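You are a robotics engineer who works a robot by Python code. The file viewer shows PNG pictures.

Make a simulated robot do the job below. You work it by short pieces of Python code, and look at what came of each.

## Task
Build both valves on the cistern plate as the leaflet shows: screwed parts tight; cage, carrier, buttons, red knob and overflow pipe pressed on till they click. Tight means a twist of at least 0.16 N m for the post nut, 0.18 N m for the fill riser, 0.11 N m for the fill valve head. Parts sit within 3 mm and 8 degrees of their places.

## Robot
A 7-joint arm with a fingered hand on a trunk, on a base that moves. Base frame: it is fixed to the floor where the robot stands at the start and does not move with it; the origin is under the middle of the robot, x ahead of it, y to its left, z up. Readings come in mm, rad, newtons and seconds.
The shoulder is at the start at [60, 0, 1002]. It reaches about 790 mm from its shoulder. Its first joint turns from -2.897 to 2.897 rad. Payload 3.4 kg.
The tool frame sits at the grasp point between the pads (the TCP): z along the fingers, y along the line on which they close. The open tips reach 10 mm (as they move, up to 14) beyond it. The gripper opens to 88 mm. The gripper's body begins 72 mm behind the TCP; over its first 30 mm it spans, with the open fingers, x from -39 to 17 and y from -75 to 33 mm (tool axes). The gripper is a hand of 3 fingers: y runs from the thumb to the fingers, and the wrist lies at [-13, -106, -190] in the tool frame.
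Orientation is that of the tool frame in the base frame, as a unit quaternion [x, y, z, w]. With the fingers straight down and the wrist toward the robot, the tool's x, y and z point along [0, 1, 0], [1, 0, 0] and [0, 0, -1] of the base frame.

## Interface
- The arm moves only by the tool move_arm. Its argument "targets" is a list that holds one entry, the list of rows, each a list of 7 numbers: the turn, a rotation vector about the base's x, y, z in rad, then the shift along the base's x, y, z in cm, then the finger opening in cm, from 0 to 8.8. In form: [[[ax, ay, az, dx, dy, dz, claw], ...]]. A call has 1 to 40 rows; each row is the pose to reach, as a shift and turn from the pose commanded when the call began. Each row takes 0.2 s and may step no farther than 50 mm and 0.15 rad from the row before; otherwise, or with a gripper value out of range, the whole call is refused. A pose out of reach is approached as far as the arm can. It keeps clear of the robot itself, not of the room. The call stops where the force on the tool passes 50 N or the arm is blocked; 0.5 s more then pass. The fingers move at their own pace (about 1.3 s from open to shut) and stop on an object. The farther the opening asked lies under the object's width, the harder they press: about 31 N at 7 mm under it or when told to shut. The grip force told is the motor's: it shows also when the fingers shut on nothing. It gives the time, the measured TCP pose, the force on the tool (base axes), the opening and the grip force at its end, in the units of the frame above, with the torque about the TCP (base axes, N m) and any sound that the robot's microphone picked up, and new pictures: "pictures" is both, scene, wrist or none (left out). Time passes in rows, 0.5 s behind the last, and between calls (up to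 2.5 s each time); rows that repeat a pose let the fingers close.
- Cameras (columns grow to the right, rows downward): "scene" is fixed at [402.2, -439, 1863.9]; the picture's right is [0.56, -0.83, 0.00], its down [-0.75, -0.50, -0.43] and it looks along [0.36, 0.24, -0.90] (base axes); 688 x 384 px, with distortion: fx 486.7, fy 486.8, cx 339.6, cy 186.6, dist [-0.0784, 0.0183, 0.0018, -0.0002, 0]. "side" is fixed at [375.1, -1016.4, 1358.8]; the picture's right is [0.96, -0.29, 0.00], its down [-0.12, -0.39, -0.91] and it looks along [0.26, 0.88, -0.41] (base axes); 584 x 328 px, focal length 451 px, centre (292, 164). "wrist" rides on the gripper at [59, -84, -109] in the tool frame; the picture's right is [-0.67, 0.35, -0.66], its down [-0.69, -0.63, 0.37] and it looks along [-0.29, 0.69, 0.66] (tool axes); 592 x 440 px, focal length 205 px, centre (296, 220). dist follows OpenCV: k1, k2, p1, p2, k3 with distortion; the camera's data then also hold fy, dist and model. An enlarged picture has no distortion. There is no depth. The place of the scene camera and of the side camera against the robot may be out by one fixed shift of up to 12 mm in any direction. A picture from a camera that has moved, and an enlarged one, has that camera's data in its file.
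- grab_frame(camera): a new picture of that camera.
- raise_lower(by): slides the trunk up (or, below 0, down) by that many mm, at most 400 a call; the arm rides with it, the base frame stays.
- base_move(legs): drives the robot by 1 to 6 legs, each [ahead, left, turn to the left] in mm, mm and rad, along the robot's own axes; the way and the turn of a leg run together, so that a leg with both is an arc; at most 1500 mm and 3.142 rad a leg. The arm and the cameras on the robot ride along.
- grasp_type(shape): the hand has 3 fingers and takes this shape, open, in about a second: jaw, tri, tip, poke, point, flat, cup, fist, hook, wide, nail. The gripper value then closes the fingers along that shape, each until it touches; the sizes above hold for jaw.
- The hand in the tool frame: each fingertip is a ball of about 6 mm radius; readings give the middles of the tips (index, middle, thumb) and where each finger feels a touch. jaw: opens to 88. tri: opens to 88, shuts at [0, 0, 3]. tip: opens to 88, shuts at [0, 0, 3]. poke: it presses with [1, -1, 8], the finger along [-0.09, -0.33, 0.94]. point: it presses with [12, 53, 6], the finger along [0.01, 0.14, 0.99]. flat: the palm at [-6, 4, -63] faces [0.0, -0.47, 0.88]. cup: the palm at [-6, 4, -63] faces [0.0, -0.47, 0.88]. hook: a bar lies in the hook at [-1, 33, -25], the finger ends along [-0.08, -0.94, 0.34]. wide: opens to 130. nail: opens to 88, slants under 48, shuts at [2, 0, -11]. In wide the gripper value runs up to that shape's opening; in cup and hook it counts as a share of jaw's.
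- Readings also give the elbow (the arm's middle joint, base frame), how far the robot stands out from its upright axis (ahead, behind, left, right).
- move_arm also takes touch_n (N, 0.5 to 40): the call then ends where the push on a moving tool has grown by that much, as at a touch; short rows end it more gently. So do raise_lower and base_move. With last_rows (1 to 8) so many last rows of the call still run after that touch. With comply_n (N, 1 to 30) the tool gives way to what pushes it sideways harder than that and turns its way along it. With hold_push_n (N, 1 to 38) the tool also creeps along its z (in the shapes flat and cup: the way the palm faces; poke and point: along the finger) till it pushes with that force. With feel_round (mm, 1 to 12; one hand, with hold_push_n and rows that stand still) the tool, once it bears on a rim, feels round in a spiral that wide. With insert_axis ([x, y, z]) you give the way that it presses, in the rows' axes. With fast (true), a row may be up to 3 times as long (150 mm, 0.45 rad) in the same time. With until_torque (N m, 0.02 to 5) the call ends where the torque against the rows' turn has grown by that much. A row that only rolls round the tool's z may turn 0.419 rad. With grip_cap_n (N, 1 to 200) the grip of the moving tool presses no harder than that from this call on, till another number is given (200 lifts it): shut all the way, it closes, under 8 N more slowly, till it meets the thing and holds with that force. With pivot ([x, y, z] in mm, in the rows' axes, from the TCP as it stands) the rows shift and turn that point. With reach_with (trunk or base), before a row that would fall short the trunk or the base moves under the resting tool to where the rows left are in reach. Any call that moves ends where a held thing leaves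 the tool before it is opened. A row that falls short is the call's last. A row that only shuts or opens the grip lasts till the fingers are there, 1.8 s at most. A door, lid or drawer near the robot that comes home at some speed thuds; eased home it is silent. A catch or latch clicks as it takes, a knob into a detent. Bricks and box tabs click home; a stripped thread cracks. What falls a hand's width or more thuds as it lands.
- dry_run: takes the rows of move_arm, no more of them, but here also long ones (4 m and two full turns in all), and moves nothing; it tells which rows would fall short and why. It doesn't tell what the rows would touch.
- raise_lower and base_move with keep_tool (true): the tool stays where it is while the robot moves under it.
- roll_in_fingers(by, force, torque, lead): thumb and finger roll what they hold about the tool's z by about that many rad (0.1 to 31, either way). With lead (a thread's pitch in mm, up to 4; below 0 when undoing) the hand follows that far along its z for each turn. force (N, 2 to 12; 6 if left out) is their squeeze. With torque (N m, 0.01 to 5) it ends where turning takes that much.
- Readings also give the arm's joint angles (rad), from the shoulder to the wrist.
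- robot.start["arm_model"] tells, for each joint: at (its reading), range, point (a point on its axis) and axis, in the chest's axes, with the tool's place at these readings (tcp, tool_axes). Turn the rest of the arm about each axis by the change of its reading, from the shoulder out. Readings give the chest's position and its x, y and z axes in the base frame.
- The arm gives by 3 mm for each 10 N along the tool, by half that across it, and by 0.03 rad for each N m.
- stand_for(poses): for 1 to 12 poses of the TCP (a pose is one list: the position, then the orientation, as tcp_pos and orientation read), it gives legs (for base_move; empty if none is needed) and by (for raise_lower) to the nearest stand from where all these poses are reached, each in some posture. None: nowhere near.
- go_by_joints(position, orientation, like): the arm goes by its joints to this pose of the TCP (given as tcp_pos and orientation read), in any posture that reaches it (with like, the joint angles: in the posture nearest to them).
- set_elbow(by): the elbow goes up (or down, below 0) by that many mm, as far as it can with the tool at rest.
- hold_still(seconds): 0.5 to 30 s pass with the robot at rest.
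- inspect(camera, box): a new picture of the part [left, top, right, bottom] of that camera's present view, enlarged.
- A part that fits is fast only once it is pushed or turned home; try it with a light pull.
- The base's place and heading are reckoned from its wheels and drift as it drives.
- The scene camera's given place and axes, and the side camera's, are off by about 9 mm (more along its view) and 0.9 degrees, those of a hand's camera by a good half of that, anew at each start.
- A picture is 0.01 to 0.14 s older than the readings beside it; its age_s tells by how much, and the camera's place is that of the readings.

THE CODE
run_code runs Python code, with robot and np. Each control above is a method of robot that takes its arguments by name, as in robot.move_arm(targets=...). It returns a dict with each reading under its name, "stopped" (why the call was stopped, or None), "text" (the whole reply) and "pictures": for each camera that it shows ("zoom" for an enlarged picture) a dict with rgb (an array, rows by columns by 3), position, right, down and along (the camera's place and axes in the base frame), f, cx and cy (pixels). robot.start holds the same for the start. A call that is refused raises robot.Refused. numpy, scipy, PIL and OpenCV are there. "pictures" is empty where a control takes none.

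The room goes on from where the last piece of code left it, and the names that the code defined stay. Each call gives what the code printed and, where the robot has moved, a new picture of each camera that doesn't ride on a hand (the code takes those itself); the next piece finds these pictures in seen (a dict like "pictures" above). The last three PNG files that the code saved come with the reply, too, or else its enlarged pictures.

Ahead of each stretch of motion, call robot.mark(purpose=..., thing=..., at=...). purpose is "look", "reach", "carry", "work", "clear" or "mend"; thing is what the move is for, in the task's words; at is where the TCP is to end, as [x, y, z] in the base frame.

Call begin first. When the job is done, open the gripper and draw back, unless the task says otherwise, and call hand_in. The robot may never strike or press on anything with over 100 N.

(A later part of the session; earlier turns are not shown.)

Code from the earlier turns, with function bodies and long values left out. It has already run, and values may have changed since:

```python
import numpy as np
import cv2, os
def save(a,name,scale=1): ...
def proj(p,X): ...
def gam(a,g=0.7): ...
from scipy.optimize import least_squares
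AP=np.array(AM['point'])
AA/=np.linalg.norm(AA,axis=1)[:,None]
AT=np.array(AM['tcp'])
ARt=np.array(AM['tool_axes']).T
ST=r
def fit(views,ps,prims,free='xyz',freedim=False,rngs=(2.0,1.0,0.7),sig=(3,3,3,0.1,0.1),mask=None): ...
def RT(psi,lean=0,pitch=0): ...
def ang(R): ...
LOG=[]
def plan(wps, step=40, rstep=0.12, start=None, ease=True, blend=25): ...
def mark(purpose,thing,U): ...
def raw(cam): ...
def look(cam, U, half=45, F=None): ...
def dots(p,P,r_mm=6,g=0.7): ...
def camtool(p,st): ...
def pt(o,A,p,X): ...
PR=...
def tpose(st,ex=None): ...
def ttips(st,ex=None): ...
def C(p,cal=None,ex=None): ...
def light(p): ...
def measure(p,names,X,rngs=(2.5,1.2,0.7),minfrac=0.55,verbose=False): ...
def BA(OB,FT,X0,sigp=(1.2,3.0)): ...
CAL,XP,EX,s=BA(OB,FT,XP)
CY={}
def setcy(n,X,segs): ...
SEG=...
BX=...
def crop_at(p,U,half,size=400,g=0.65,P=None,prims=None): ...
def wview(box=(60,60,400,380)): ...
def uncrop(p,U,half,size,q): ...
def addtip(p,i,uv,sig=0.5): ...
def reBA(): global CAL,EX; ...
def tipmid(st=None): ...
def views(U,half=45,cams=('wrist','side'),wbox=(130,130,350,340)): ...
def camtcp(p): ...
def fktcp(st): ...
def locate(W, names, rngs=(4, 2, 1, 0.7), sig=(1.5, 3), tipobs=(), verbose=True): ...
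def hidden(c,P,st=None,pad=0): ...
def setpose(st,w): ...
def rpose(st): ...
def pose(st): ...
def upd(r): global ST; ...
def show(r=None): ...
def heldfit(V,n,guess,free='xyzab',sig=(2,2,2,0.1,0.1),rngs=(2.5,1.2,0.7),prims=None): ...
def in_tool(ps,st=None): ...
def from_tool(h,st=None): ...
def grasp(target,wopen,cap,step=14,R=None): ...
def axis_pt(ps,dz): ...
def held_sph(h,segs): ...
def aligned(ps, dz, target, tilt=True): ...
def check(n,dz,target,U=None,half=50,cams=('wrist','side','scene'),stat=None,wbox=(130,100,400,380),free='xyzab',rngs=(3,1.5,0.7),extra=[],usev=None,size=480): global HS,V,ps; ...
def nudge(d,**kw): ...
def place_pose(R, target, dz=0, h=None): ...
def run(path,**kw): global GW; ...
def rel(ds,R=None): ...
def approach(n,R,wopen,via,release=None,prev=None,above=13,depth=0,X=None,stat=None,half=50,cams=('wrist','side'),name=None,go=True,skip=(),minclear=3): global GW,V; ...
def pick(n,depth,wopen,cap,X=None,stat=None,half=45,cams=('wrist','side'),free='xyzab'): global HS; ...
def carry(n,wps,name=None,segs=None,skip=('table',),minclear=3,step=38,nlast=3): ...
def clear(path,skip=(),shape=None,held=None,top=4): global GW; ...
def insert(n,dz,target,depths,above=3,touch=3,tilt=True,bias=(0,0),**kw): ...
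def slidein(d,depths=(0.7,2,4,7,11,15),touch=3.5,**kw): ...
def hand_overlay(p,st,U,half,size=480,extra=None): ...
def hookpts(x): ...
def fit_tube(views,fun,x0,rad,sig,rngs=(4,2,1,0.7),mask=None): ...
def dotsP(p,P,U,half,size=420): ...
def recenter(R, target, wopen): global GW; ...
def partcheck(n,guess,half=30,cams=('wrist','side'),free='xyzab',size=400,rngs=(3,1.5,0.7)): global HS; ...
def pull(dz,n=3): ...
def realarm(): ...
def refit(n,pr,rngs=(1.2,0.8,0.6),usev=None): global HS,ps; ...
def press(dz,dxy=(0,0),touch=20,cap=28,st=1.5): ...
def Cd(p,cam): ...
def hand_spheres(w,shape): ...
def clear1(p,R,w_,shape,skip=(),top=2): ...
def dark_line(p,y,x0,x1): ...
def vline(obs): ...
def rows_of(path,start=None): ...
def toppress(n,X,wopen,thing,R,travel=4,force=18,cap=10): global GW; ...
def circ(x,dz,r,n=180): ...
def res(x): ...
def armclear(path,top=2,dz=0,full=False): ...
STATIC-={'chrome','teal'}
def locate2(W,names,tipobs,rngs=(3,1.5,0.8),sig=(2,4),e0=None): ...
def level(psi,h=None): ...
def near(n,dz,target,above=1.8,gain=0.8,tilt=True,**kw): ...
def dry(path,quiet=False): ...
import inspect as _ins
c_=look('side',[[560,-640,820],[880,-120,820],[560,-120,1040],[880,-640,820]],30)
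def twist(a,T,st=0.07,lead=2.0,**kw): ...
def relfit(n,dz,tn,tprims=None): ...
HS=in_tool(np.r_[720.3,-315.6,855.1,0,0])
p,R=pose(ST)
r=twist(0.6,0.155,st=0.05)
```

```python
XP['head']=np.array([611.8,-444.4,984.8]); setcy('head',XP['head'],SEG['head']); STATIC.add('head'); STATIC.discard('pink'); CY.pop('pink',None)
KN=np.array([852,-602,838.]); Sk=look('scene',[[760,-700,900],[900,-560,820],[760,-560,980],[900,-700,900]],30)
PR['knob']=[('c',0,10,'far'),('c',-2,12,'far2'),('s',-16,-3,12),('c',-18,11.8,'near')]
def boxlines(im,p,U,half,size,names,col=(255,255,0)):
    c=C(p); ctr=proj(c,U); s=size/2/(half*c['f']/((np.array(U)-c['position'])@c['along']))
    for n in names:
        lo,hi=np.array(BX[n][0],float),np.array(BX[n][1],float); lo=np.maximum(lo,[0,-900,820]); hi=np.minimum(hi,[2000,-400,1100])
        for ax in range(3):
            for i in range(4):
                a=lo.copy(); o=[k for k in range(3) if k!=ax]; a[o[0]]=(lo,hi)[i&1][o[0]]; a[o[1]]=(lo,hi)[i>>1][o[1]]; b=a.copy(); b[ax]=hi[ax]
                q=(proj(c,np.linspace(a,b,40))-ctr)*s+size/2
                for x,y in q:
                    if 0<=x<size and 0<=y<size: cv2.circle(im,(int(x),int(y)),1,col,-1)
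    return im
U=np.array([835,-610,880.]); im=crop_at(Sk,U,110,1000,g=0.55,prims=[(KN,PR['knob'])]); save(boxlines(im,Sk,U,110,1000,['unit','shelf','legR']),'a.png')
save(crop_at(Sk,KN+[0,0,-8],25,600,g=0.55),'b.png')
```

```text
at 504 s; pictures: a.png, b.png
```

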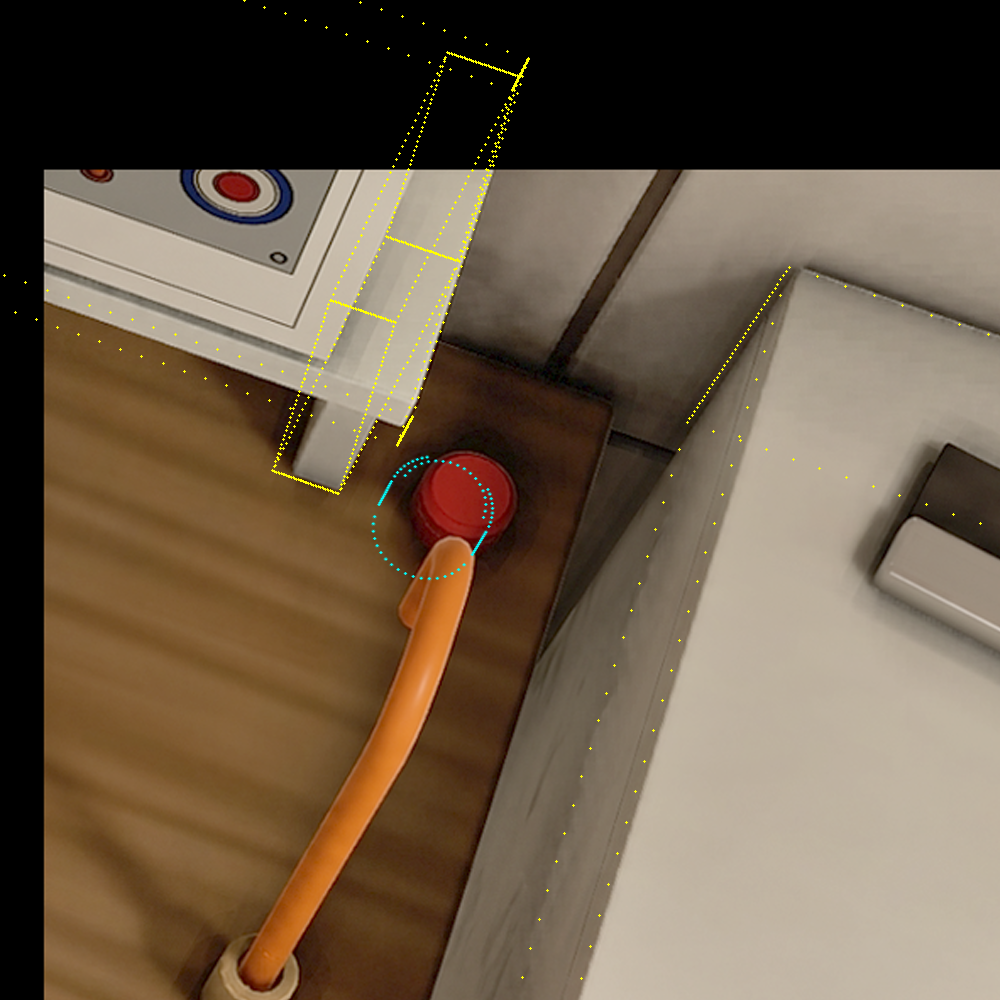

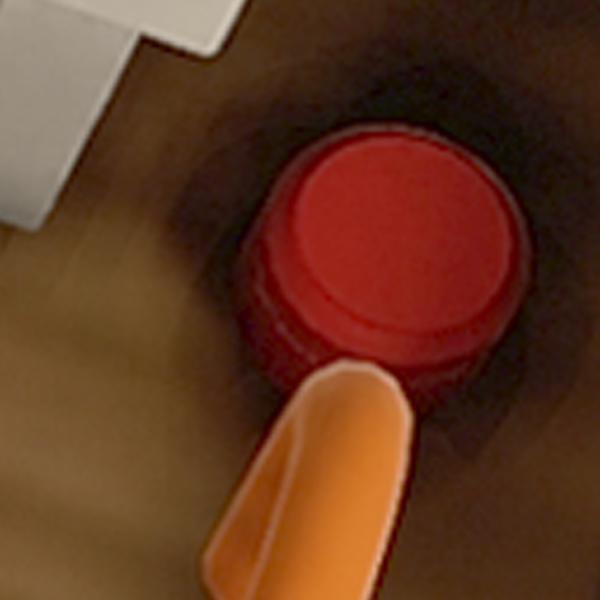

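```python
c=C(Sk); uv=uncrop(Sk,KN+[0,0,-8],25,600,[403,233]); 
def onplane(c,uv,z):
    s=least_squares(lambda x:proj(c,np.r_[x,z])-uv,[850,-600]); return np.r_[s.x,z]
k0=onplane(c,uv,837.); print(k0)
pk_=[('c',0,9.2,'all'),('c',-3,12,'far'),('s',-14,-4,12),('c',-16.5,11.8,'near')]
kp,pr,q=fit([Sk],k0,pk_,free='xy',freedim=True,rngs=(1.5,1,0.7),mask=lambda c,P:np.linalg.norm(proj(c,P)-uncrop(Sk,KN+[0,0,-8],25,600,[340,420]),axis=1)>22); print(kp,pr,q)
save(crop_at(Sk,KN+[0,0,-8],25,600,g=0.5,prims=[(kp,pr)]),'b.png')
print(onplane(c,uncrop(Sk,U,110,1000,[338,490]),820.3),onplane(c,uncrop(Sk,U,110,1000,[293,474]),820.3),onplane(c,uncrop(Sk,U,110,1000,[612,407]),820.3),onplane(c,uncrop(Sk,U,110,1000,[800,270]),900.5),onplane(c,uncrop(Sk,U,110,1000,[582,995]),900.5),onplane(c,uncrop(Sk,U,110,1000,[875,585]),900.5),onplane(c,uncrop(Sk,U,110,1000,[405,427]),940))
```

```text
[ 857.44655967 -607.64120197  837.        ]
[ 857.95382    -607.73838626  837.            0.            0.        ] [['c', 0, np.float64(9.072360635321205), 'all'], ['c', np.float64(-3.330208305376143), np.float64(10.983564941358747), 'far'], ['s', -14, -4, np.float64(10.882916590876388)], ['c', np.float64(-13.72901734373038), np.float64(13.258406975669468), 'near']] (0.09, 104, 124)
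[ 854.72588897 -580.48725423  820.3       ] [ 854.79413785 -569.5614367   820.3       ] [ 899.25170705 -634.46379514  820.3       ] [ 902.52869141 -654.47735811  900.5       ] [ 722.19333063 -653.19226342  900.5       ] [ 834.60507259 -687.61843399  900.5       ] [ 812.44090157 -580.84498305  940.        ]
at 504 s; pictures: b.png
```

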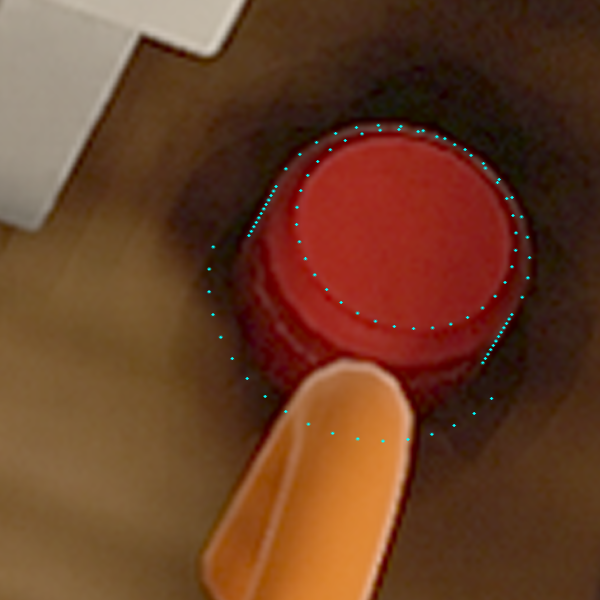

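```python
KN=np.array([858.9,-608.1,835.0]); CY['knob']=[(KN[0],KN[1],11,820,835)]
c0=C(raw('scene')); p_=raw('scene'); c0=C(p_); c0['dist']=p_['dist']
for uv in [(505,197),(513,187),(617,243),(614,257),(545,228),(567,234),(528,278),(543,287)]: print(uv,onplane(c0,np.array(uv,float),908.).round())
BX['unit']=((615,-1800,0),(902,-652.5,901)); BX['legR']=((854,-581,820),(902,-569,940))
BX['squee']=((815,-900,901),(875,-685,920)); BX['squeeH']=((690,-815,901),(830,-755,930))
res=[]
for psi in range(-20,141,10):
  for lean in range(-40,46,5):
    for pitch in (-8,0,8):
      R=RT(psi,lean,pitch); pk=KN+[0,0,-6]-R@[0,0,3]; c1=clear1(pk,R,32,'tip',skip=('knob','table'),top=2)
      if c1[0][0]>0: res.append((c1[0][0],psi,lean,pitch,c1,(pk+R@[-13,-106,-190]).round().tolist()))
for r_ in sorted(res)[::-1][:25]: print(r_)
```

```text
(505, 197) [ 840. -685.  908.]
(513, 187) [ 871. -696.  908.]
(617, 243) [ 826. -935.  908.]
(614, 257) [ 793. -934.  908.]
(545, 228) [ 802. -783.  908.]
(567, 234) [ 806. -830.  908.]
(528, 278) [ 683. -772.  908.]
(543, 287) [ 676. -805.  908.]
(1.2, 10, 5, 8, [(1.2, 'hook', 'cam'), (5.8, 'unit', 'palm')], [734.0, -659.0, 1004.0])
(0.7, 0, 10, -8, [(0.7, 'wallB', 'index'), (2.8, 'unit', 'palm')], [781.0, -657.0, 1029.0])
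(0.7, 0, 5, -8, [(0.7, 'wallB', 'index'), (7.1, 'leaf1', 'cam')], [781.0, -639.0, 1033.0])
(0.7, 0, 0, -8, [(0.7, 'wallB', 'index'), (3.0, 'hook', 'wrist')], [781.0, -621.0, 1035.0])
at 504 s; pictures: none, as the robot has not moved
```

```python
NEAR=['hook','unit','shelf','legR','leaf1','leaf2','wallB','squee','squeeH','table','head','riser','blue','plate','over']
def fastclear(p,R,HSp,names=NEAR,tableoff=4):
    nm,P,r=HSp; P=P@R.T+p; res=[]
    for n in names:
        if n in CY:
            A=np.array(CY[n],float); d=np.hypot(np.clip(np.hypot(P[:,0,None]-A[:,0],P[:,1,None]-A[:,1])-A[:,2],0,None),np.clip(np.maximum(A[:,3]-P[:,2,None],P[:,2,None]-A[:,4]),0,None)).min(1)-r
        else: d=np.linalg.norm(np.clip(np.maximum(np.array(BX[n][0])-P,P-np.array(BX[n][1])),0,None),axis=1)-r
        if n=='table': d=d+np.array([tableoff+6 if 'tip' in k else 0 for k in nm])
        res.append((round(float(d.min()),1),n,nm[d.argmin()]))
    return sorted(res)
import time; t0=time.time(); res={}
for shape in ('tip','jaw'):
    HSp=hand_spheres(30,shape); res[shape]=[]
    for psi in range(-130,151,10):
      for lean in range(-75,76,5):
        for pitch in (-10,0,10):
          R=RT(psi,lean,pitch); pk=KN+[0,0,-5.5]-R@[0,0,3]; c1=fastclear(pk,R,HSp)
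          if c1[0][0]>-2: res[shape].append((c1[0][0],psi,lean,pitch,c1[:3],(pk+R@[-13,-106,-190]).round().tolist()))
    print(shape,time.time()-t0)
    for r_ in sorted(res[shape])[::-1][:14]: print(r_)
```

```text
tip 5.129740238189697
(2.7, 10, 5, 10, [(2.7, 'hook', 'cam'), (4.7, 'unit', 'palm'), (7.7, 'wallB', 'mid')], [728.0, -660.0, 999.0])
(0.1, 0, 10, -10, [(0.1, 'wallB', 'index'), (2.9, 'unit', 'palm'), (3.8, 'leaf1', 'cam')], [788.0, -657.0, 1033.0])
(0.1, 0, 5, -10, [(0.1, 'wallB', 'index'), (2.6, 'leaf1', 'cam'), (9.5, 'shelf', 'cam')], [788.0, -639.0, 1036.0])
(0.1, 0, 0, -10, [(0.1, 'wallB', 'index'), (0.4, 'leaf1', 'cam'), (5.3, 'shelf', 'wrist')], [788.0, -621.0, 1038.0])
(-0.3, 0, 10, 10, [(-0.3, 'hook', 'cam'), (2.3, 'unit', 'palm'), (9.5, 'table', 'thumbtip')], [721.0, -651.0, 996.0])
(-1.7, 10, -5, -10, [(-1.7, 'wallB', 'mid'), (0.0, 'legR', 'index'), (0.0, 'shelf', 'wrist')], [788.0, -615.0, 1038.0])
(-1.9, 30, 10, 0, [(-1.9, 'wallB', 'mid'), (-0.7, 'squee', 'wrist'), (0.8, 'legR', 'index')], [790.0, -701.0, 1017.0])
jaw 10.351571559906006
(-0.3, 0, 10, 10, [(-0.3, 'hook', 'cam'), (2.3, 'unit', 'palm'), (2.5, 'wallB', 'mid')], [721.0, -651.0, 996.0])
(-0.5, 10, 5, 10, [(-0.5, 'wallB', 'mid'), (2.7, 'hook', 'cam'), (4.7, 'unit', 'palm')], [728.0, -660.0, 999.0])
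at 504 s; pictures: none, as the robot has not moved
```

```python
Uh=pose(ST)[0]+[-30,0,70]; Vh=[look('side',Uh,120),look('scene',Uh,120)]
save(np.hstack([hand_overlay(v,ST,Uh,110,800) for v in Vh]),'a.png')
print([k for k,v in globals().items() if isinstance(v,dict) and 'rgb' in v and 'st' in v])
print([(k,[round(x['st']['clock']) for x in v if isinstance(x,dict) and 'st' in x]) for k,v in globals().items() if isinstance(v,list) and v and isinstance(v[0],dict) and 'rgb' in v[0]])
```

```text
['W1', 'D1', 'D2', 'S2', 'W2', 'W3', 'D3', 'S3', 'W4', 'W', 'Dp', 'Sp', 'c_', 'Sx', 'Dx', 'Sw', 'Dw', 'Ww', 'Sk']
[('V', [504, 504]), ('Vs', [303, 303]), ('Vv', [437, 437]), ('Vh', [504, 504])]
at 504 s; pictures: a.png
```

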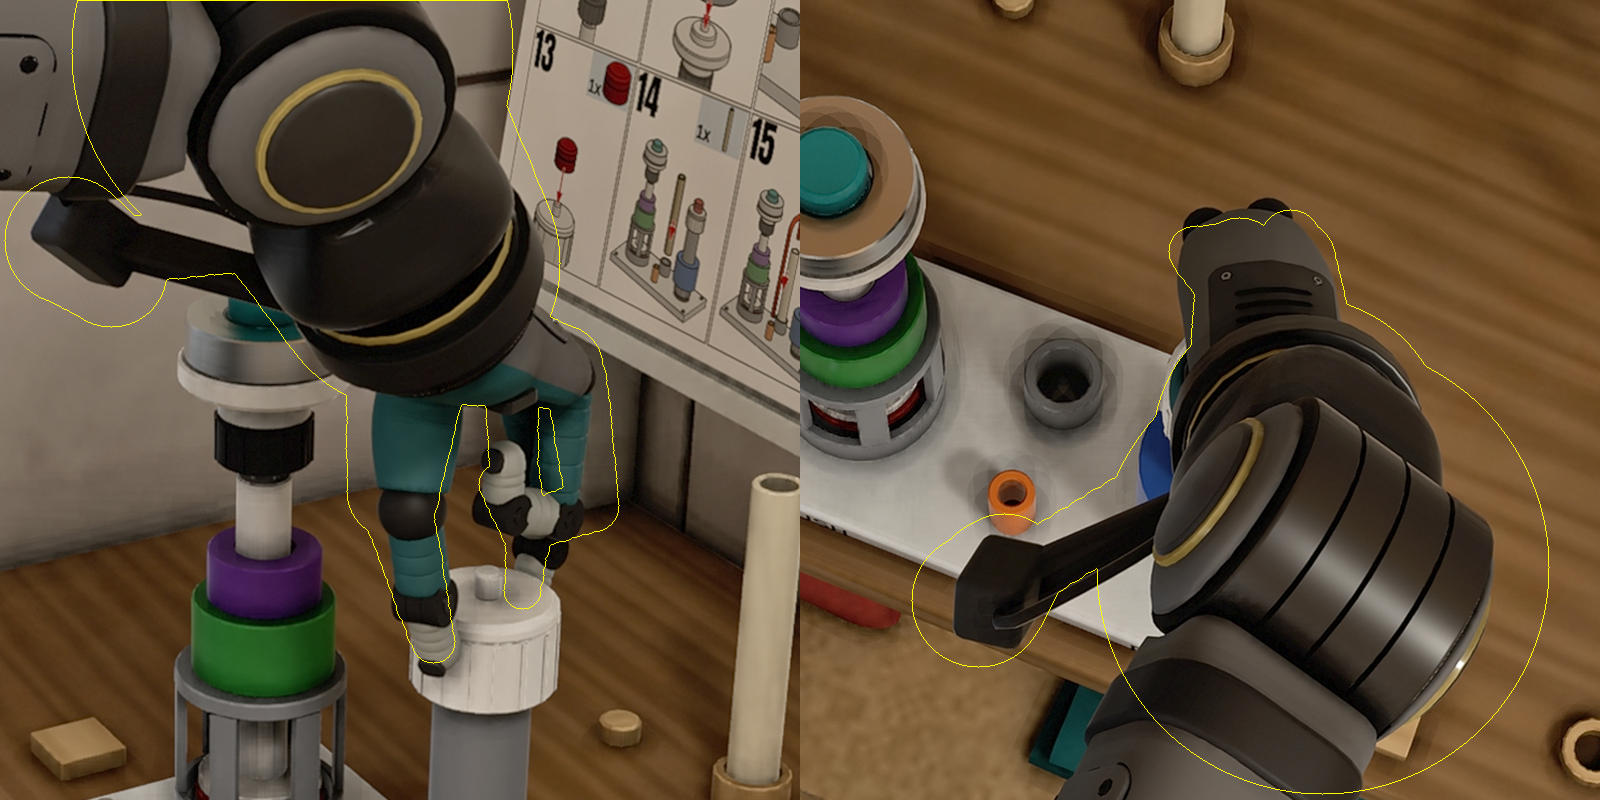

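```python
p,R=pose(ST); e=np.array([640,-480,1030.]); mark('clear','fill valve head',e)
GW=52; pa=[(p,R,44),(p+[0,-1,1],R,52)]+plan([(p+[0,-1,30],R,52),(e,RT(40,0),30)],start=(p+[0,-1,1],R),step=24,blend=10)
print(clear(pa[2:],top=3))
if dry(pa): run(pa)
Uh=pose(ST)[0]+[-15,-15,55]; Vh=[look('side',Uh,130),look('scene',Uh,130),wview((0,0,592,440))]
save(np.hstack([crop_at(v,Uh,85,800,g=0.55) for v in Vh[:2]]),'a.png'); print(Vh[2]['rgb'].shape)
save(gam(Vh[2]['rgb'],0.55),'b.png',1400/Vh[2]['rgb'].shape[1]); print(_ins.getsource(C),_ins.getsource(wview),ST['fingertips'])
```

```text
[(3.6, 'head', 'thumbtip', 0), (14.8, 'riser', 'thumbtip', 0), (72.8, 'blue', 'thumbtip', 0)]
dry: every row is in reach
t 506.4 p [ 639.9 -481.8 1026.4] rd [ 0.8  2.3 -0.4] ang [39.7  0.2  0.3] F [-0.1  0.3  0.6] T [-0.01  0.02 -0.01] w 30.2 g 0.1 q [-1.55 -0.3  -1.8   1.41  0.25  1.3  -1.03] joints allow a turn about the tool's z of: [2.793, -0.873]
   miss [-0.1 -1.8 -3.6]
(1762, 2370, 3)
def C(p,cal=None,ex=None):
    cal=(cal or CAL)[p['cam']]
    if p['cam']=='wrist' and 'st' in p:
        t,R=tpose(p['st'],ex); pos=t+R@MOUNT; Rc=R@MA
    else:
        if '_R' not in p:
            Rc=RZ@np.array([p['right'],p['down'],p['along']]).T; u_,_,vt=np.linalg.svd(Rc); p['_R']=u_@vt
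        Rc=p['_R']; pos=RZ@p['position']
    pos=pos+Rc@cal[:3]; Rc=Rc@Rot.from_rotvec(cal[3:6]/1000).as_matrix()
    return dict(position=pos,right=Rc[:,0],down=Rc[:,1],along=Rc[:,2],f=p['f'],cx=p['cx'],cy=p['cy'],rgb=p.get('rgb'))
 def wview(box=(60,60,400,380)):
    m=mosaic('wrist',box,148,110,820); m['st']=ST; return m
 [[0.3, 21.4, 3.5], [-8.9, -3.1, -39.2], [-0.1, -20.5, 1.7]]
at 506 s; pictures: scene, side, a.png, b.png
```

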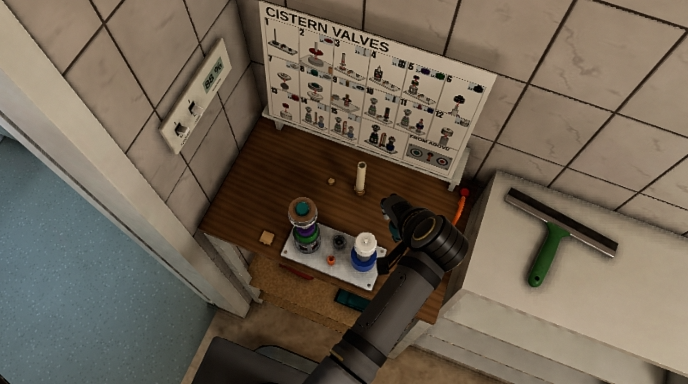

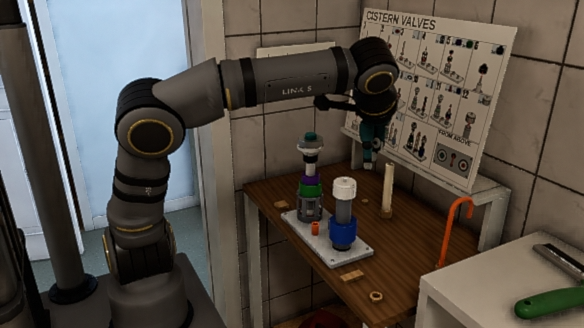

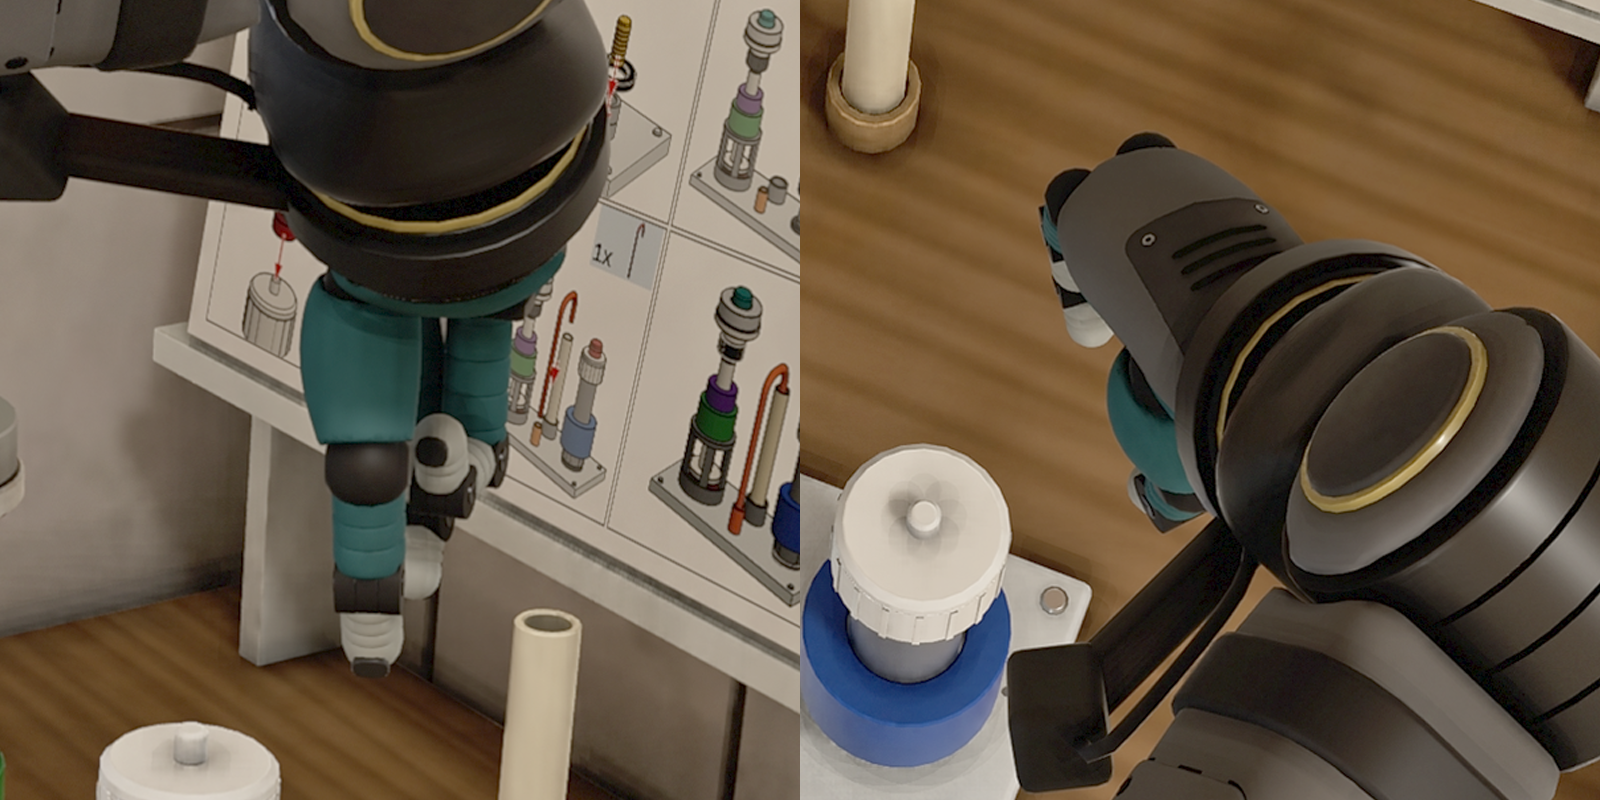

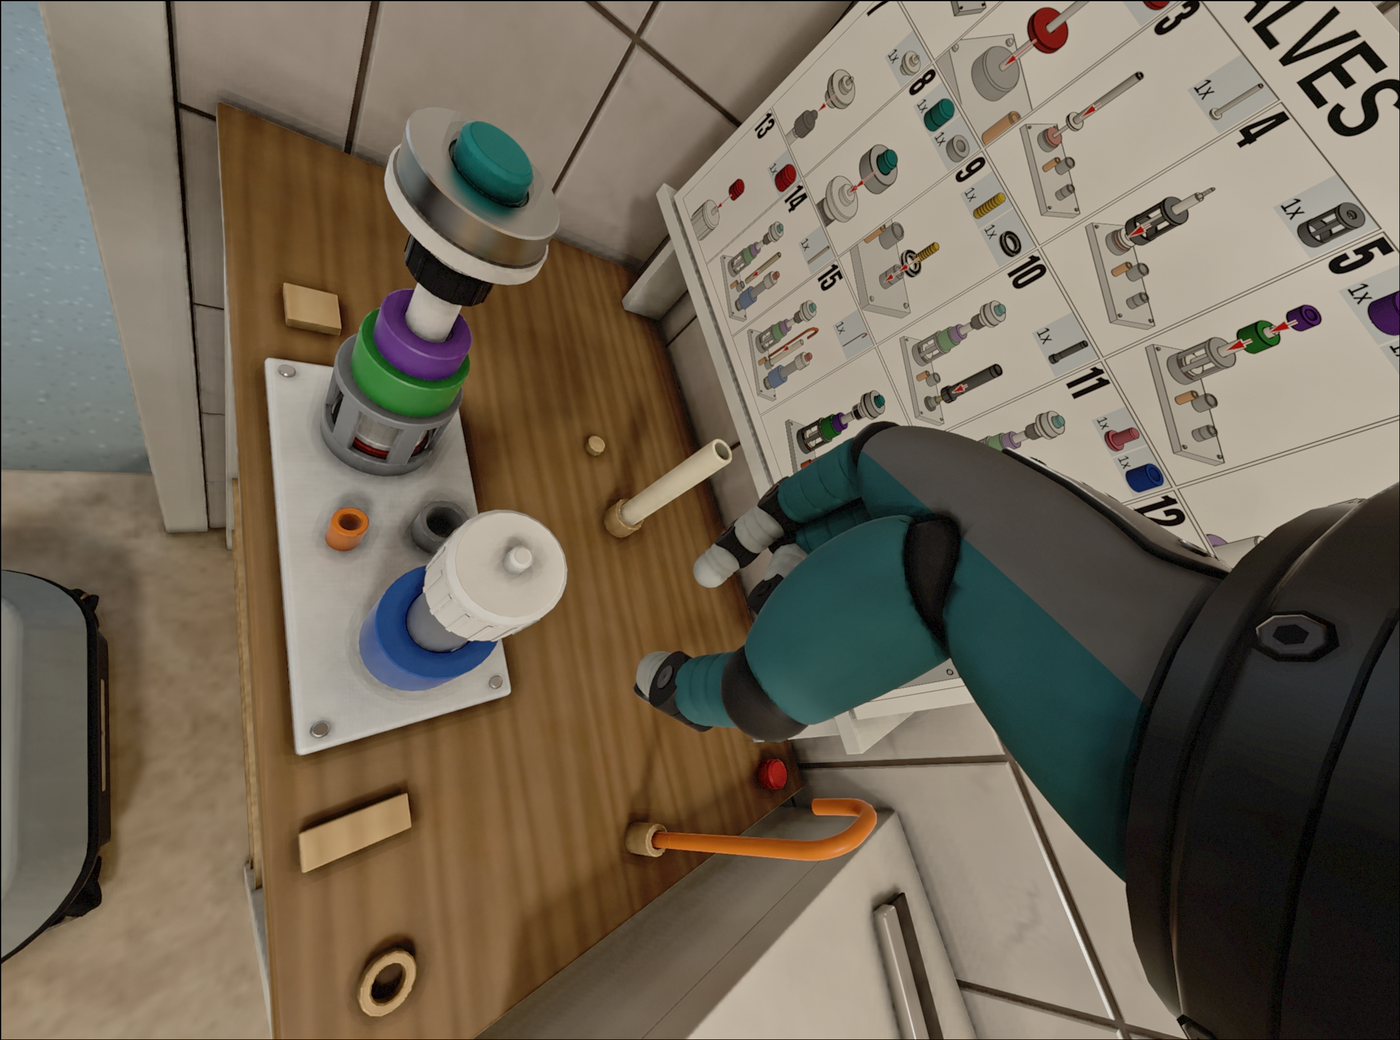

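```python
def stat(t): return min([s for s in LOG if 'P' in s],key=lambda s:abs(s['clock']-t))
def rayt(p,uv,st):
    c=C(p); d=c['along']+c['right']*(uv[0]-c['cx'])/c['f']+c['down']*(uv[1]-c['cy'])/c['f']; t,R=tpose(st); return R.T@(c['position']-t),R.T@d/np.linalg.norm(d)
def rc(p,U,half,size,q,t): return rayt(p,uncrop(p,np.array(U,float),half,size,q),stat(t))
def inter(rs):
    A=sum(np.eye(3)-np.outer(d,d) for o,d in rs); b=sum((np.eye(3)-np.outer(d,d))@o for o,d in rs); X=np.linalg.solve(A,b)
    return X.round(1),[round(float(np.linalg.norm(np.cross(X-o,d))),1) for o,d in rs]
locate(Vh[2],['head','blue','sockR','over','teal','purple','green'])
sd,sc,wr=Vh; k=2370/1400; U3=[612,-400,930]; U5=pose(stat(503.5))[0]+[-30,0,70]; Uh0=Uh.copy()
a6=lambda q:rc(sd,Uh0,85,800,q,506.4); b6=lambda q:rc(sc,Uh0,85,800,q,506.4); w6=lambda q:rayt(wr,np.array(q)*k,ST)
a3=lambda q:rc(sd,U3,130,750,q,380); b3=lambda q:rc(sc,U3,130,750,q,380); a0=lambda q:rayt(c_,np.array(q)*1773/1400,c_['st']); a5=lambda q:rc(sd,U5,110,800,q,503.5); b5=lambda q:rc(sc,U5,110,800,q,503.5)
J=dict(iMCP=[b6((270,196)),w6((878,450)),a3((482,228)),b3((600,410)),b5((402,225))],
 mMCP=[b6((346,158)),a3((430,238)),b3((572,462)),a0((300,262)),a5((578,380)),b5((470,215))],
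 iPIP=[b6((258,232)),w6((778,505)),a3((470,352)),b3((600,478))],
 mPIP=[a6((487,462)),a3((424,360)),b3((552,510)),a0((300,355)),a5((565,520))],
 iDIP=[b6((268,290)),w6((737,545)),a3((457,405)),a0((287,385))],
 mDIP=[a6((440,495)),a0((250,365)),a5((497,515))],
 tMCP=[a6((366,470)),w6((765,692)),a0((158,343)),a5((406,515))],
 tIP=[a6((368,590)),w6((672,690)),b6((345,495)),a0((170,407))],
 itip=[b6((287,325)),w6((712,570)),a3((443,430))])
for n,rs in J.items(): print(n,*inter(rs))
kp,pr,q=fit([Sk,wr],KN,[('c',0,9,'far'),('c',-3,11,'far'),('s',-12,-4,11)],free='xyz',freedim=True,rngs=(2.5,1.5,1,0.7)); print(kp,pr,q)
save(np.hstack([crop_at(v,KN+[0,0,-8],28,600,g=0.5,prims=[(kp,pr)]) for v in (Sk,wr)]),'a.png')
```

```text
locate [ 0.   1.2 -0.1  3.3 -0.7  3.4] inl 546 765 med 0.25 ['blue', 'green', 'head', 'over', 'purple', 'sockR', 'teal']
iMCP [  8.9  26.  -65.8] [1.2, 0.8, 2.3, 0.9, 1.1]
mMCP [-10.   29.1 -66. ] [1.5, 1.7, 0.5, 0.6, 1.4, 0.8]
iPIP [  3.5  34.1 -26.8] [2.7, 0.8, 2.7, 2.4]
mPIP [-12.5  27.4 -23.9] [0.8, 1.9, 3.0, 1.5, 3.1]
iDIP [ 1.3 28.4 -6.4] [3.2, 1.1, 1.3, 2.1]
mDIP [ -5.3   5.  -25.7] [2.8, 2.1, 4.6]
tMCP [  1.5 -33.8 -42.2] [0.7, 0.3, 0.8, 1.7]
tIP [  3.1 -26.9 -11.2] [2.8, 2.2, 3.5, 0.4]
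itip [-0.4 22.   4.4] [1.4, 0.9, 0.9]
[ 858.68407166 -607.78585335  832.77839388    0.            0.        ] [['c', 0, np.float64(10.841836129337118), 'far'], ['c', np.float64(-0.021634914378461607), np.float64(10.851911971809058), 'far'], ['s', -12, -4, np.float64(10.863360590298626)]] (0.12, 159, 167)
at 506 s; pictures: a.png
```

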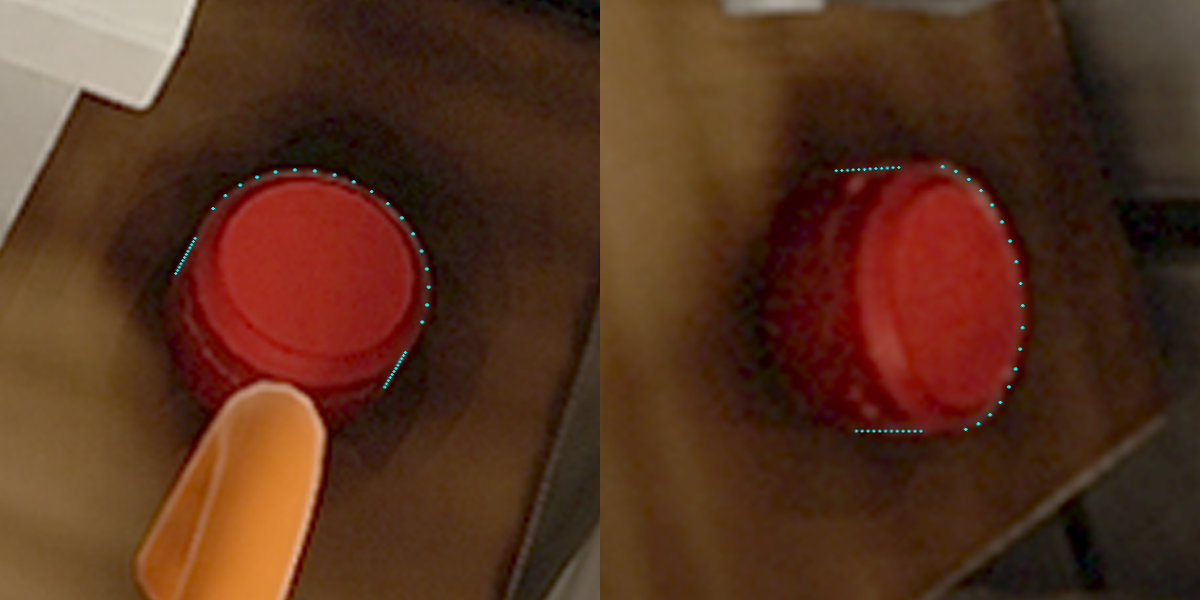

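```python
ax7=np.array(ARt).T@np.array(AA[6]) if np.shape(ARt)==(3,3) else None
print(ax7, np.array(ARt).T@(np.array(AP[6])-AT), np.array(ARt).T@(np.array(AP[5])-AT))
```

```text
[0.00008023 0.60187051 0.79859399] [ -12.69297  -63.79253 -133.95668] [ -12.69159 -105.93166 -189.82721]
at 506 s; pictures: none, as the robot has not moved
```

```python
hand_old=hand_spheres; W0=np.array([-12.7,-105.9,-189.8]); A7=np.array([0,0.6019,0.7986]); E1=np.array([1.,0,0]); E2=np.cross(A7,E1)
def hand2(w,shape):
    if shape not in('tip','nail'): return hand_old(w,shape)
    S=[]; h=w/2; g=h-15
    def cap(a,b,ra,rb,name):
        n=int(np.linalg.norm(np.subtract(b,a))/4)+2
        for t in np.linspace(0,1,n): S.append((name,*(np.array(a,float)*(1-t)+np.array(b,float)*t),ra*(1-t)+rb*t))
    tt=(0,-h-6,2.5); ip=(1.5,-27.5-g*.75,-12); mc=(2,-34-g*.3,-42)
    cap(tt,ip,6.3,7.8,'thumbtip'); cap(ip,mc,7.5,8.5,'thumb'); cap(mc,(3,-30-g*.15,-60),9,12,'thumb'); cap((3,-30-g*.15,-60),(3,-27,-76),12,11.5,'thumbbase')
    di=(1.5,28+g*.85,-8); pi=(4,33+g*.45,-29)
    cap((0,h+6,3),di,5.7,6.8,'indextip'); cap(di,pi,6.8,7.3,'index'); cap(pi,(9,26,-66),7.3,7.8,'index')
    cap((-8,-3,-42),(-8,5,-26),6,7,'mid'); cap((-8,5,-26),(-12,27,-24),7,7.5,'mid'); cap((-12,27,-24),(-10,29,-66),7.5,7.8,'mid')
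    for x0,x1 in((7,3),(-2,-12),(-10,-26)): cap((x0,20,-71),(x1,-32,-101),11,14,'palm')
    for s,rr,rs in ((102,27,4),(96,28,4),(88,28,4),(80,27,5),(70,24,8)):
        for a in np.arange(0,6.28,0.2): S.append(('flange',*(W0+A7*s+rr*(np.cos(a)*E1+np.sin(a)*E2)),rs))
    cap(W0+A7*60,W0+A7*30,31,31,'wrist'); cap(W0,W0+[0,0,.1],47,47,'wrist')
    cap((62,-88,-113),(66,-95,-120),13,14,'cam'); cap((58,-92,-120),(15,-70,-135),7,8,'camarm')
    return [s[0] for s in S],np.array([s[1:4] for s in S],float),np.array([s[4] for s in S])
hand_spheres=hand2
Va=[look('side',Uh+[-20,-20,30],150),look('scene',Uh+[-20,-20,30],150)]
U0=pose(c_['st'])[0]+[-30,0,70]
save(np.hstack([hand_overlay(v,ST,Uh+[-20,-10,20],110,750) for v in Va]),'a.png'); save(hand_overlay(c_,c_['st'],U0,105,750),'b.png')
```

```text
at 506 s; pictures: a.png, b.png
```

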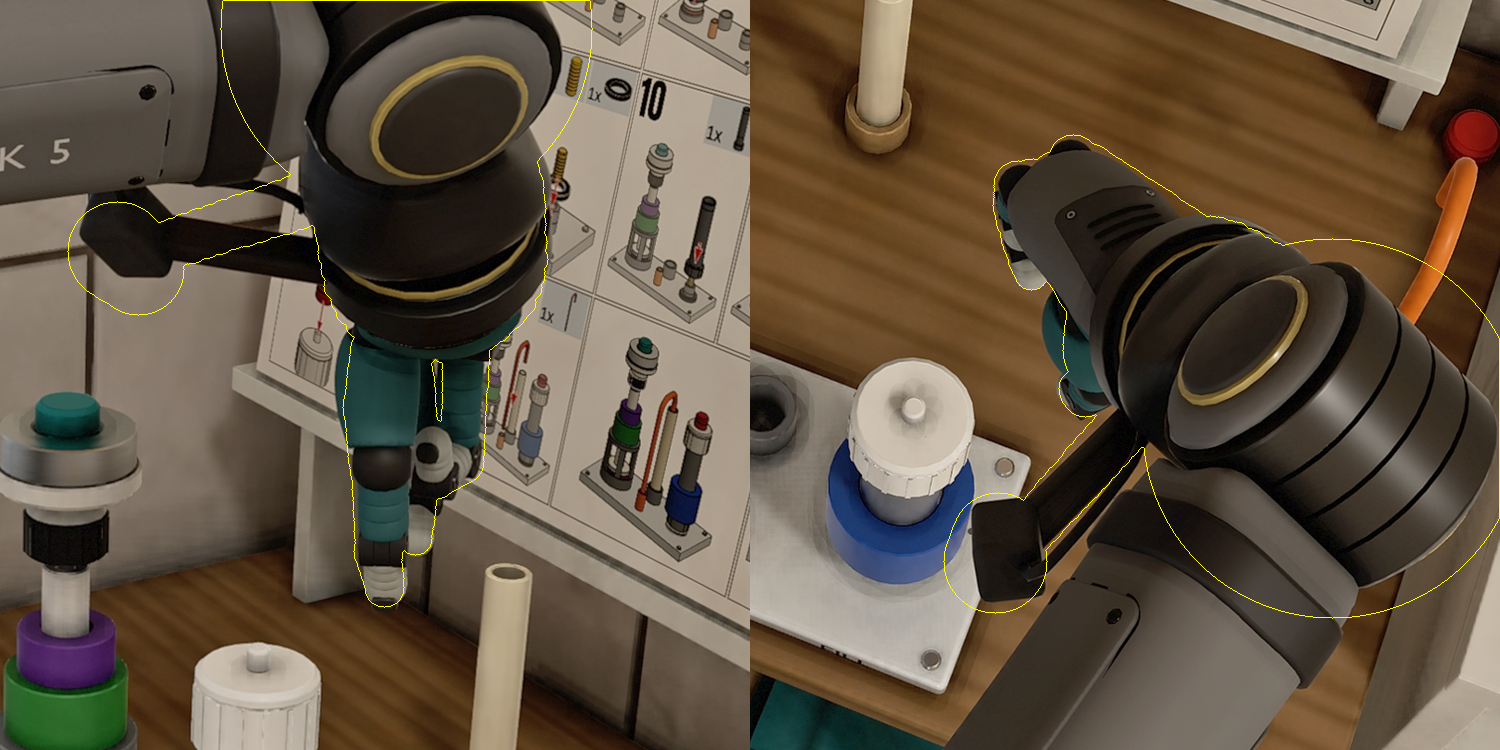

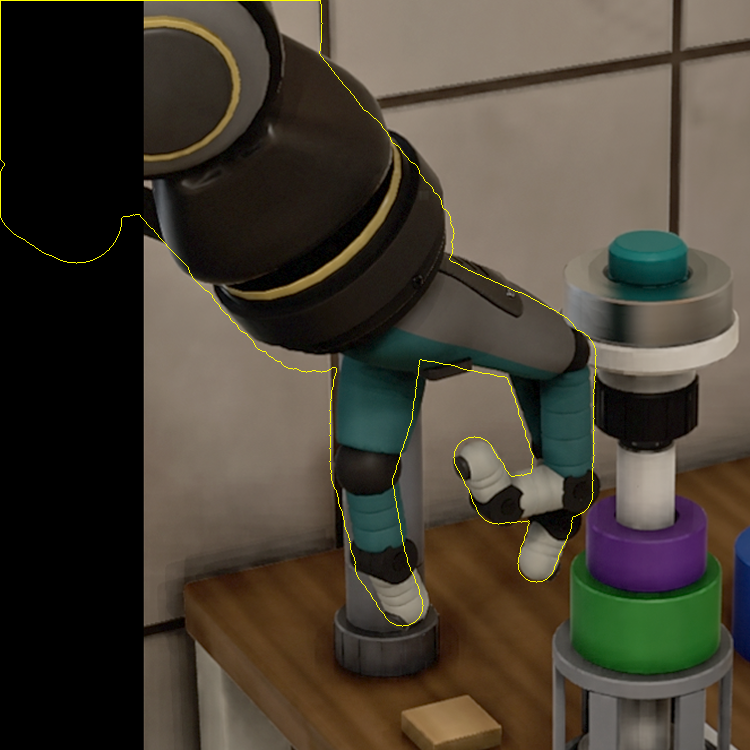

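```python
Ua=Uh+[-20,-10,20]
print('cam',inter([rc(Va[0],Ua,110,750,(128,232),506.4),rc(Va[1],Ua,110,750,(258,550),506.4)]),'root',inter([rc(Va[0],Ua,110,750,(318,262),506.4),rc(Va[1],Ua,110,750,(385,422),506.4)]))
def rw(p,uv):
    c=C(p); d=c['along']+c['right']*(uv[0]-c['cx'])/c['f']+c['down']*(uv[1]-c['cy'])/c['f']; return c['position'],d/np.linalg.norm(d)
Uq=np.array([835,-610,880.])
print('squee',inter([rw(wr,np.array([893,906])*k),rw(Sk,uncrop(Sk,Uq,110,1000,(917,517)))]),inter([rw(wr,np.array([903,893])*k),rw(Sk,uncrop(Sk,Uq,110,1000,(947,445)))]),'unit',inter([rw(wr,np.array([893,811])*k),rw(Sk,uncrop(Sk,Uq,110,1000,(800,270)))]))
Dq=look('side',[830,-700,910],70); save(np.hstack([crop_at(Dq,[830,-700,910],70,600),crop_at(wr,[830,-700,910],70,600)]),'a.png')
```

```text
cam (array([  63. ,  -94.6, -125.7]), [0.2, 0.2]) root (array([  15.3,  -69.1, -115.3]), [0.2, 0.2])
squee (array([ 850.9, -690.9,  905.9]), [0.4, 0.4]) (array([ 871.4, -693.8,  903. ]), [0.1, 0.1]) unit (array([ 905.8, -655. ,  895.5]), [0.3, 0.3])
at 506 s; pictures: a.png
```

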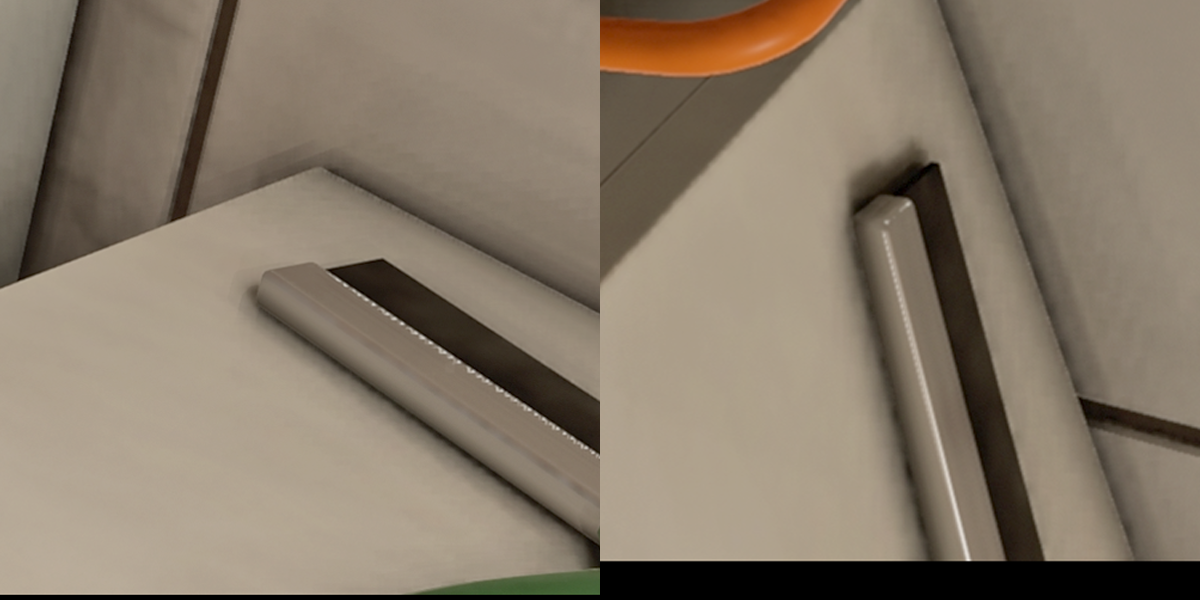

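```python
def hand2(w,shape):
    if shape not in('tip','nail'): return hand_old(w,shape)
    S=[]; h=w/2; g=h-15
    def cap(a,b,ra,rb,name):
        n=int(np.linalg.norm(np.subtract(b,a))/4)+2
        for t in np.linspace(0,1,n): S.append((name,*(np.array(a,float)*(1-t)+np.array(b,float)*t),ra*(1-t)+rb*t))
    tt=(0,-h-6,2.5); ip=(1.5,-27.5-g*.75,-12); mc=(2.5,-34-g*.3,-42)
    cap(tt,ip,6.3,7.8,'thumbtip'); cap(ip,mc,7.5,8.5,'thumb'); cap(mc,(5,-29-g*.15,-60),9,12,'thumb'); cap((5,-29-g*.15,-60),(5,-26,-76),12,11.5,'thumbbase')
    di=(1.5,28+g*.85,-8); pi=(4,33+g*.45,-29)
    cap((0,h+6,3),di,5.7,6.8,'indextip'); cap(di,pi,6.8,7.3,'index'); cap(pi,(9,26,-66),7.3,7.8,'index')
    cap((-8,-3,-42),(-8,5,-26),6,7,'mid'); cap((-8,5,-26),(-12,27,-24),7,7.5,'mid'); cap((-12,27,-24),(-10,29,-66),7.5,7.8,'mid')
    for x0,x1 in((7,3),(-2,-12),(-10,-26)): cap((x0,20,-71),(x1,-32,-101),11,14,'palm')
    for s,rr,rs in ((99,27,4),(94,28,4),(88,28,4),(80,27,5),(70,24,8)):
        for a in np.arange(0,6.28,0.2): S.append(('flange',*(W0+A7*s+rr*(np.cos(a)*E1+np.sin(a)*E2)),rs))
    cap(W0+A7*60,W0+A7*30,31,31,'wrist'); cap(W0,W0+[0,0,.1],48,48,'wrist')
    cap((62,-91,-120),(64,-97,-129),14,14,'cam'); cap((58,-92,-124),(12,-68,-115),7,8,'camarm')
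    return [s[0] for s in S],np.array([s[1:4] for s in S],float),np.array([s[4] for s in S])
hand_spheres=hand2
BX['squee']=((825,-940,901),(875,-686,912)); KN=np.array([858.7,-607.8,835.3]); CY['knob']=[(KN[0],KN[1],11,820,835.3)]
from scipy.optimize import minimize
HSp=hand_spheres(30,'tip'); res=[]
for psi in range(-130,151,10):
  for lean in range(-75,76,5):
    for pitch in (-10,0,10):
      R=RT(psi,lean,pitch); pk=KN+[0,0,-6]-R@[0,0,3]; c1=fastclear(pk,R,HSp)
      if c1[0][0]>-3: res.append((c1[0][0],psi,lean,pitch,c1[:4],(pk+R@[63,-95,-125]).round().tolist()))
for r_ in sorted(res)[::-1][:24]: print(r_)
```

```text
(3.8, 30, 5, 10, [(3.8, 'unit', 'palm'), (4.8, 'hook', 'cam'), (5.4, 'legR', 'index'), (7.9, 'squee', 'flange')], [732.0, -620.0, 944.0])
(2.1, 10, 0, 10, [(2.1, 'hook', 'camarm'), (7.7, 'legR', 'palm'), (9.8, 'table', 'thumbtip'), (10.2, 'wallB', 'index')], [734.0, -566.0, 939.0])
(1.7, 0, 10, 10, [(1.7, 'hook', 'camarm'), (3.0, 'unit', 'palm'), (9.1, 'wallB', 'index'), (9.9, 'table', 'thumbtip')], [743.0, -565.0, 948.0])
(1.6, 10, 5, 10, [(1.6, 'hook', 'cam'), (6.7, 'unit', 'palm'), (9.6, 'wallB', 'index'), (9.9, 'table', 'thumbtip')], [735.0, -576.0, 944.0])
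(1.0, 120, -25, -10, [(1.0, 'unit', 'thumb'), (1.6, 'legR', 'mid'), (7.3, 'table', 'index'), (10.9, 'squeeH', 'cam')], [793.0, -728.0, 932.0])
(0.2, 40, 5, 10, [(0.2, 'squee', 'flange'), (1.6, 'legR', 'index'), (3.4, 'unit', 'palm'), (9.6, 'wallB', 'mid')], [736.0, -641.0, 944.0])
(-0.5, 30, 10, 0, [(-0.5, 'wallB', 'mid'), (4.4, 'legR', 'index'), (4.9, 'unit', 'palm'), (6.7, 'hook', 'cam')], [757.0, -621.0, 966.0])
(-0.6, 120, -20, -10, [(-0.6, 'legR', 'mid'), (3.6, 'unit', 'thumb'), (7.6, 'table', 'index'), (11.2, 'wallB', 'wrist')], [801.0, -724.0, 942.0])
(-0.7, 40, 10, 0, [(-0.7, 'wallB', 'mid'), (-0.5, 'legR', 'index'), (5.7, 'unit', 'palm'), (7.4, 'squee', 'flange')], [760.0, -638.0, 966.0])
(-0.8, 30, 10, 10, [(-0.8, 'unit', 'palm'), (1.8, 'squee', 'flange'), (8.2, 'legR', 'index'), (8.2, 'wallB', 'mid')], [737.0, -628.0, 948.0])
(-0.9, 40, 0, 10, [(-0.9, 'legR', 'index'), (6.1, 'squee', 'flange'), (7.4, 'unit', 'palm'), (9.8, 'table', 'thumbtip')], [730.0, -634.0, 939.0])
(-1.0, 110, -30, -10, [(-1.0, 'legR', 'mid'), (1.9, 'unit', 'cam'), (6.9, 'table', 'index'), (15.3, 'squee', 'flange')], [765.0, -718.0, 921.0])
(-1.5, 120, -30, -10, [(-1.5, 'unit', 'thumb'), (3.3, 'legR', 'indextip'), (5.9, 'squeeH', 'cam'), (6.9, 'table', 'index')], [785.0, -732.0, 921.0])
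(-1.6, -10, 15, 10, [(-1.6, 'hook', 'camarm'), (-0.8, 'unit', 'palm'), (10.0, 'table', 'thumbtip'), (10.5, 'wallB', 'index')], [750.0, -556.0, 951.0])
(-1.7, -70, 45, 10, [(-1.7, 'hook', 'flange'), (-0.7, 'legR', 'thumbtip'), (1.3, 'unit', 'mid'), (4.1, 'leaf1', 'cam')], [788.0, -510.0, 951.0])
(-1.8, 20, 15, 0, [(-1.8, 'unit', 'palm'), (-1.2, 'wallB', 'mid'), (-0.7, 'hook', 'cam'), (5.1, 'squee', 'flange')], [760.0, -614.0, 969.0])
(-1.9, 130, -25, -10, [(-1.9, 'unit', 'thumb'), (1.4, 'squeeH', 'cam'), (4.1, 'squee', 'cam'), (6.3, 'legR', 'mid')], [815.0, -738.0, 932.0])
(-2.0, -10, 10, -10, [(-2.0, 'leaf1', 'cam'), (-1.4, 'wallB', 'index'), (2.4, 'unit', 'palm'), (8.6, 'table', 'index')], [795.0, -559.0, 981.0])
(-2.2, 30, 5, 0, [(-2.2, 'hook', 'cam'), (2.0, 'legR', 'index'), (2.4, 'wallB', 'mid'), (10.7, 'unit', 'palm')], [751.0, -611.0, 962.0])
(-2.3, -20, 15, 0, [(-2.3, 'hook', 'camarm'), (-1.4, 'unit', 'palm'), (6.5, 'wallB', 'index'), (13.2, 'leaf1', 'cam')], [779.0, -549.0, 969.0])
(-2.5, -10, 10, 0, [(-2.5, 'hook', 'camarm'), (3.8, 'wallB', 'index'), (5.2, 'unit', 'palm'), (13.5, 'table', 'thumbtip')], [772.0, -552.0, 966.0])
(-2.6, 40, 5, 0, [(-2.6, 'legR', 'index'), (3.0, 'wallB', 'mid'), (11.0, 'unit', 'palm'), (13.3, 'squee', 'flange')], [753.0, -629.0, 962.0])
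at 506 s; pictures: none, as the robot has not moved
```

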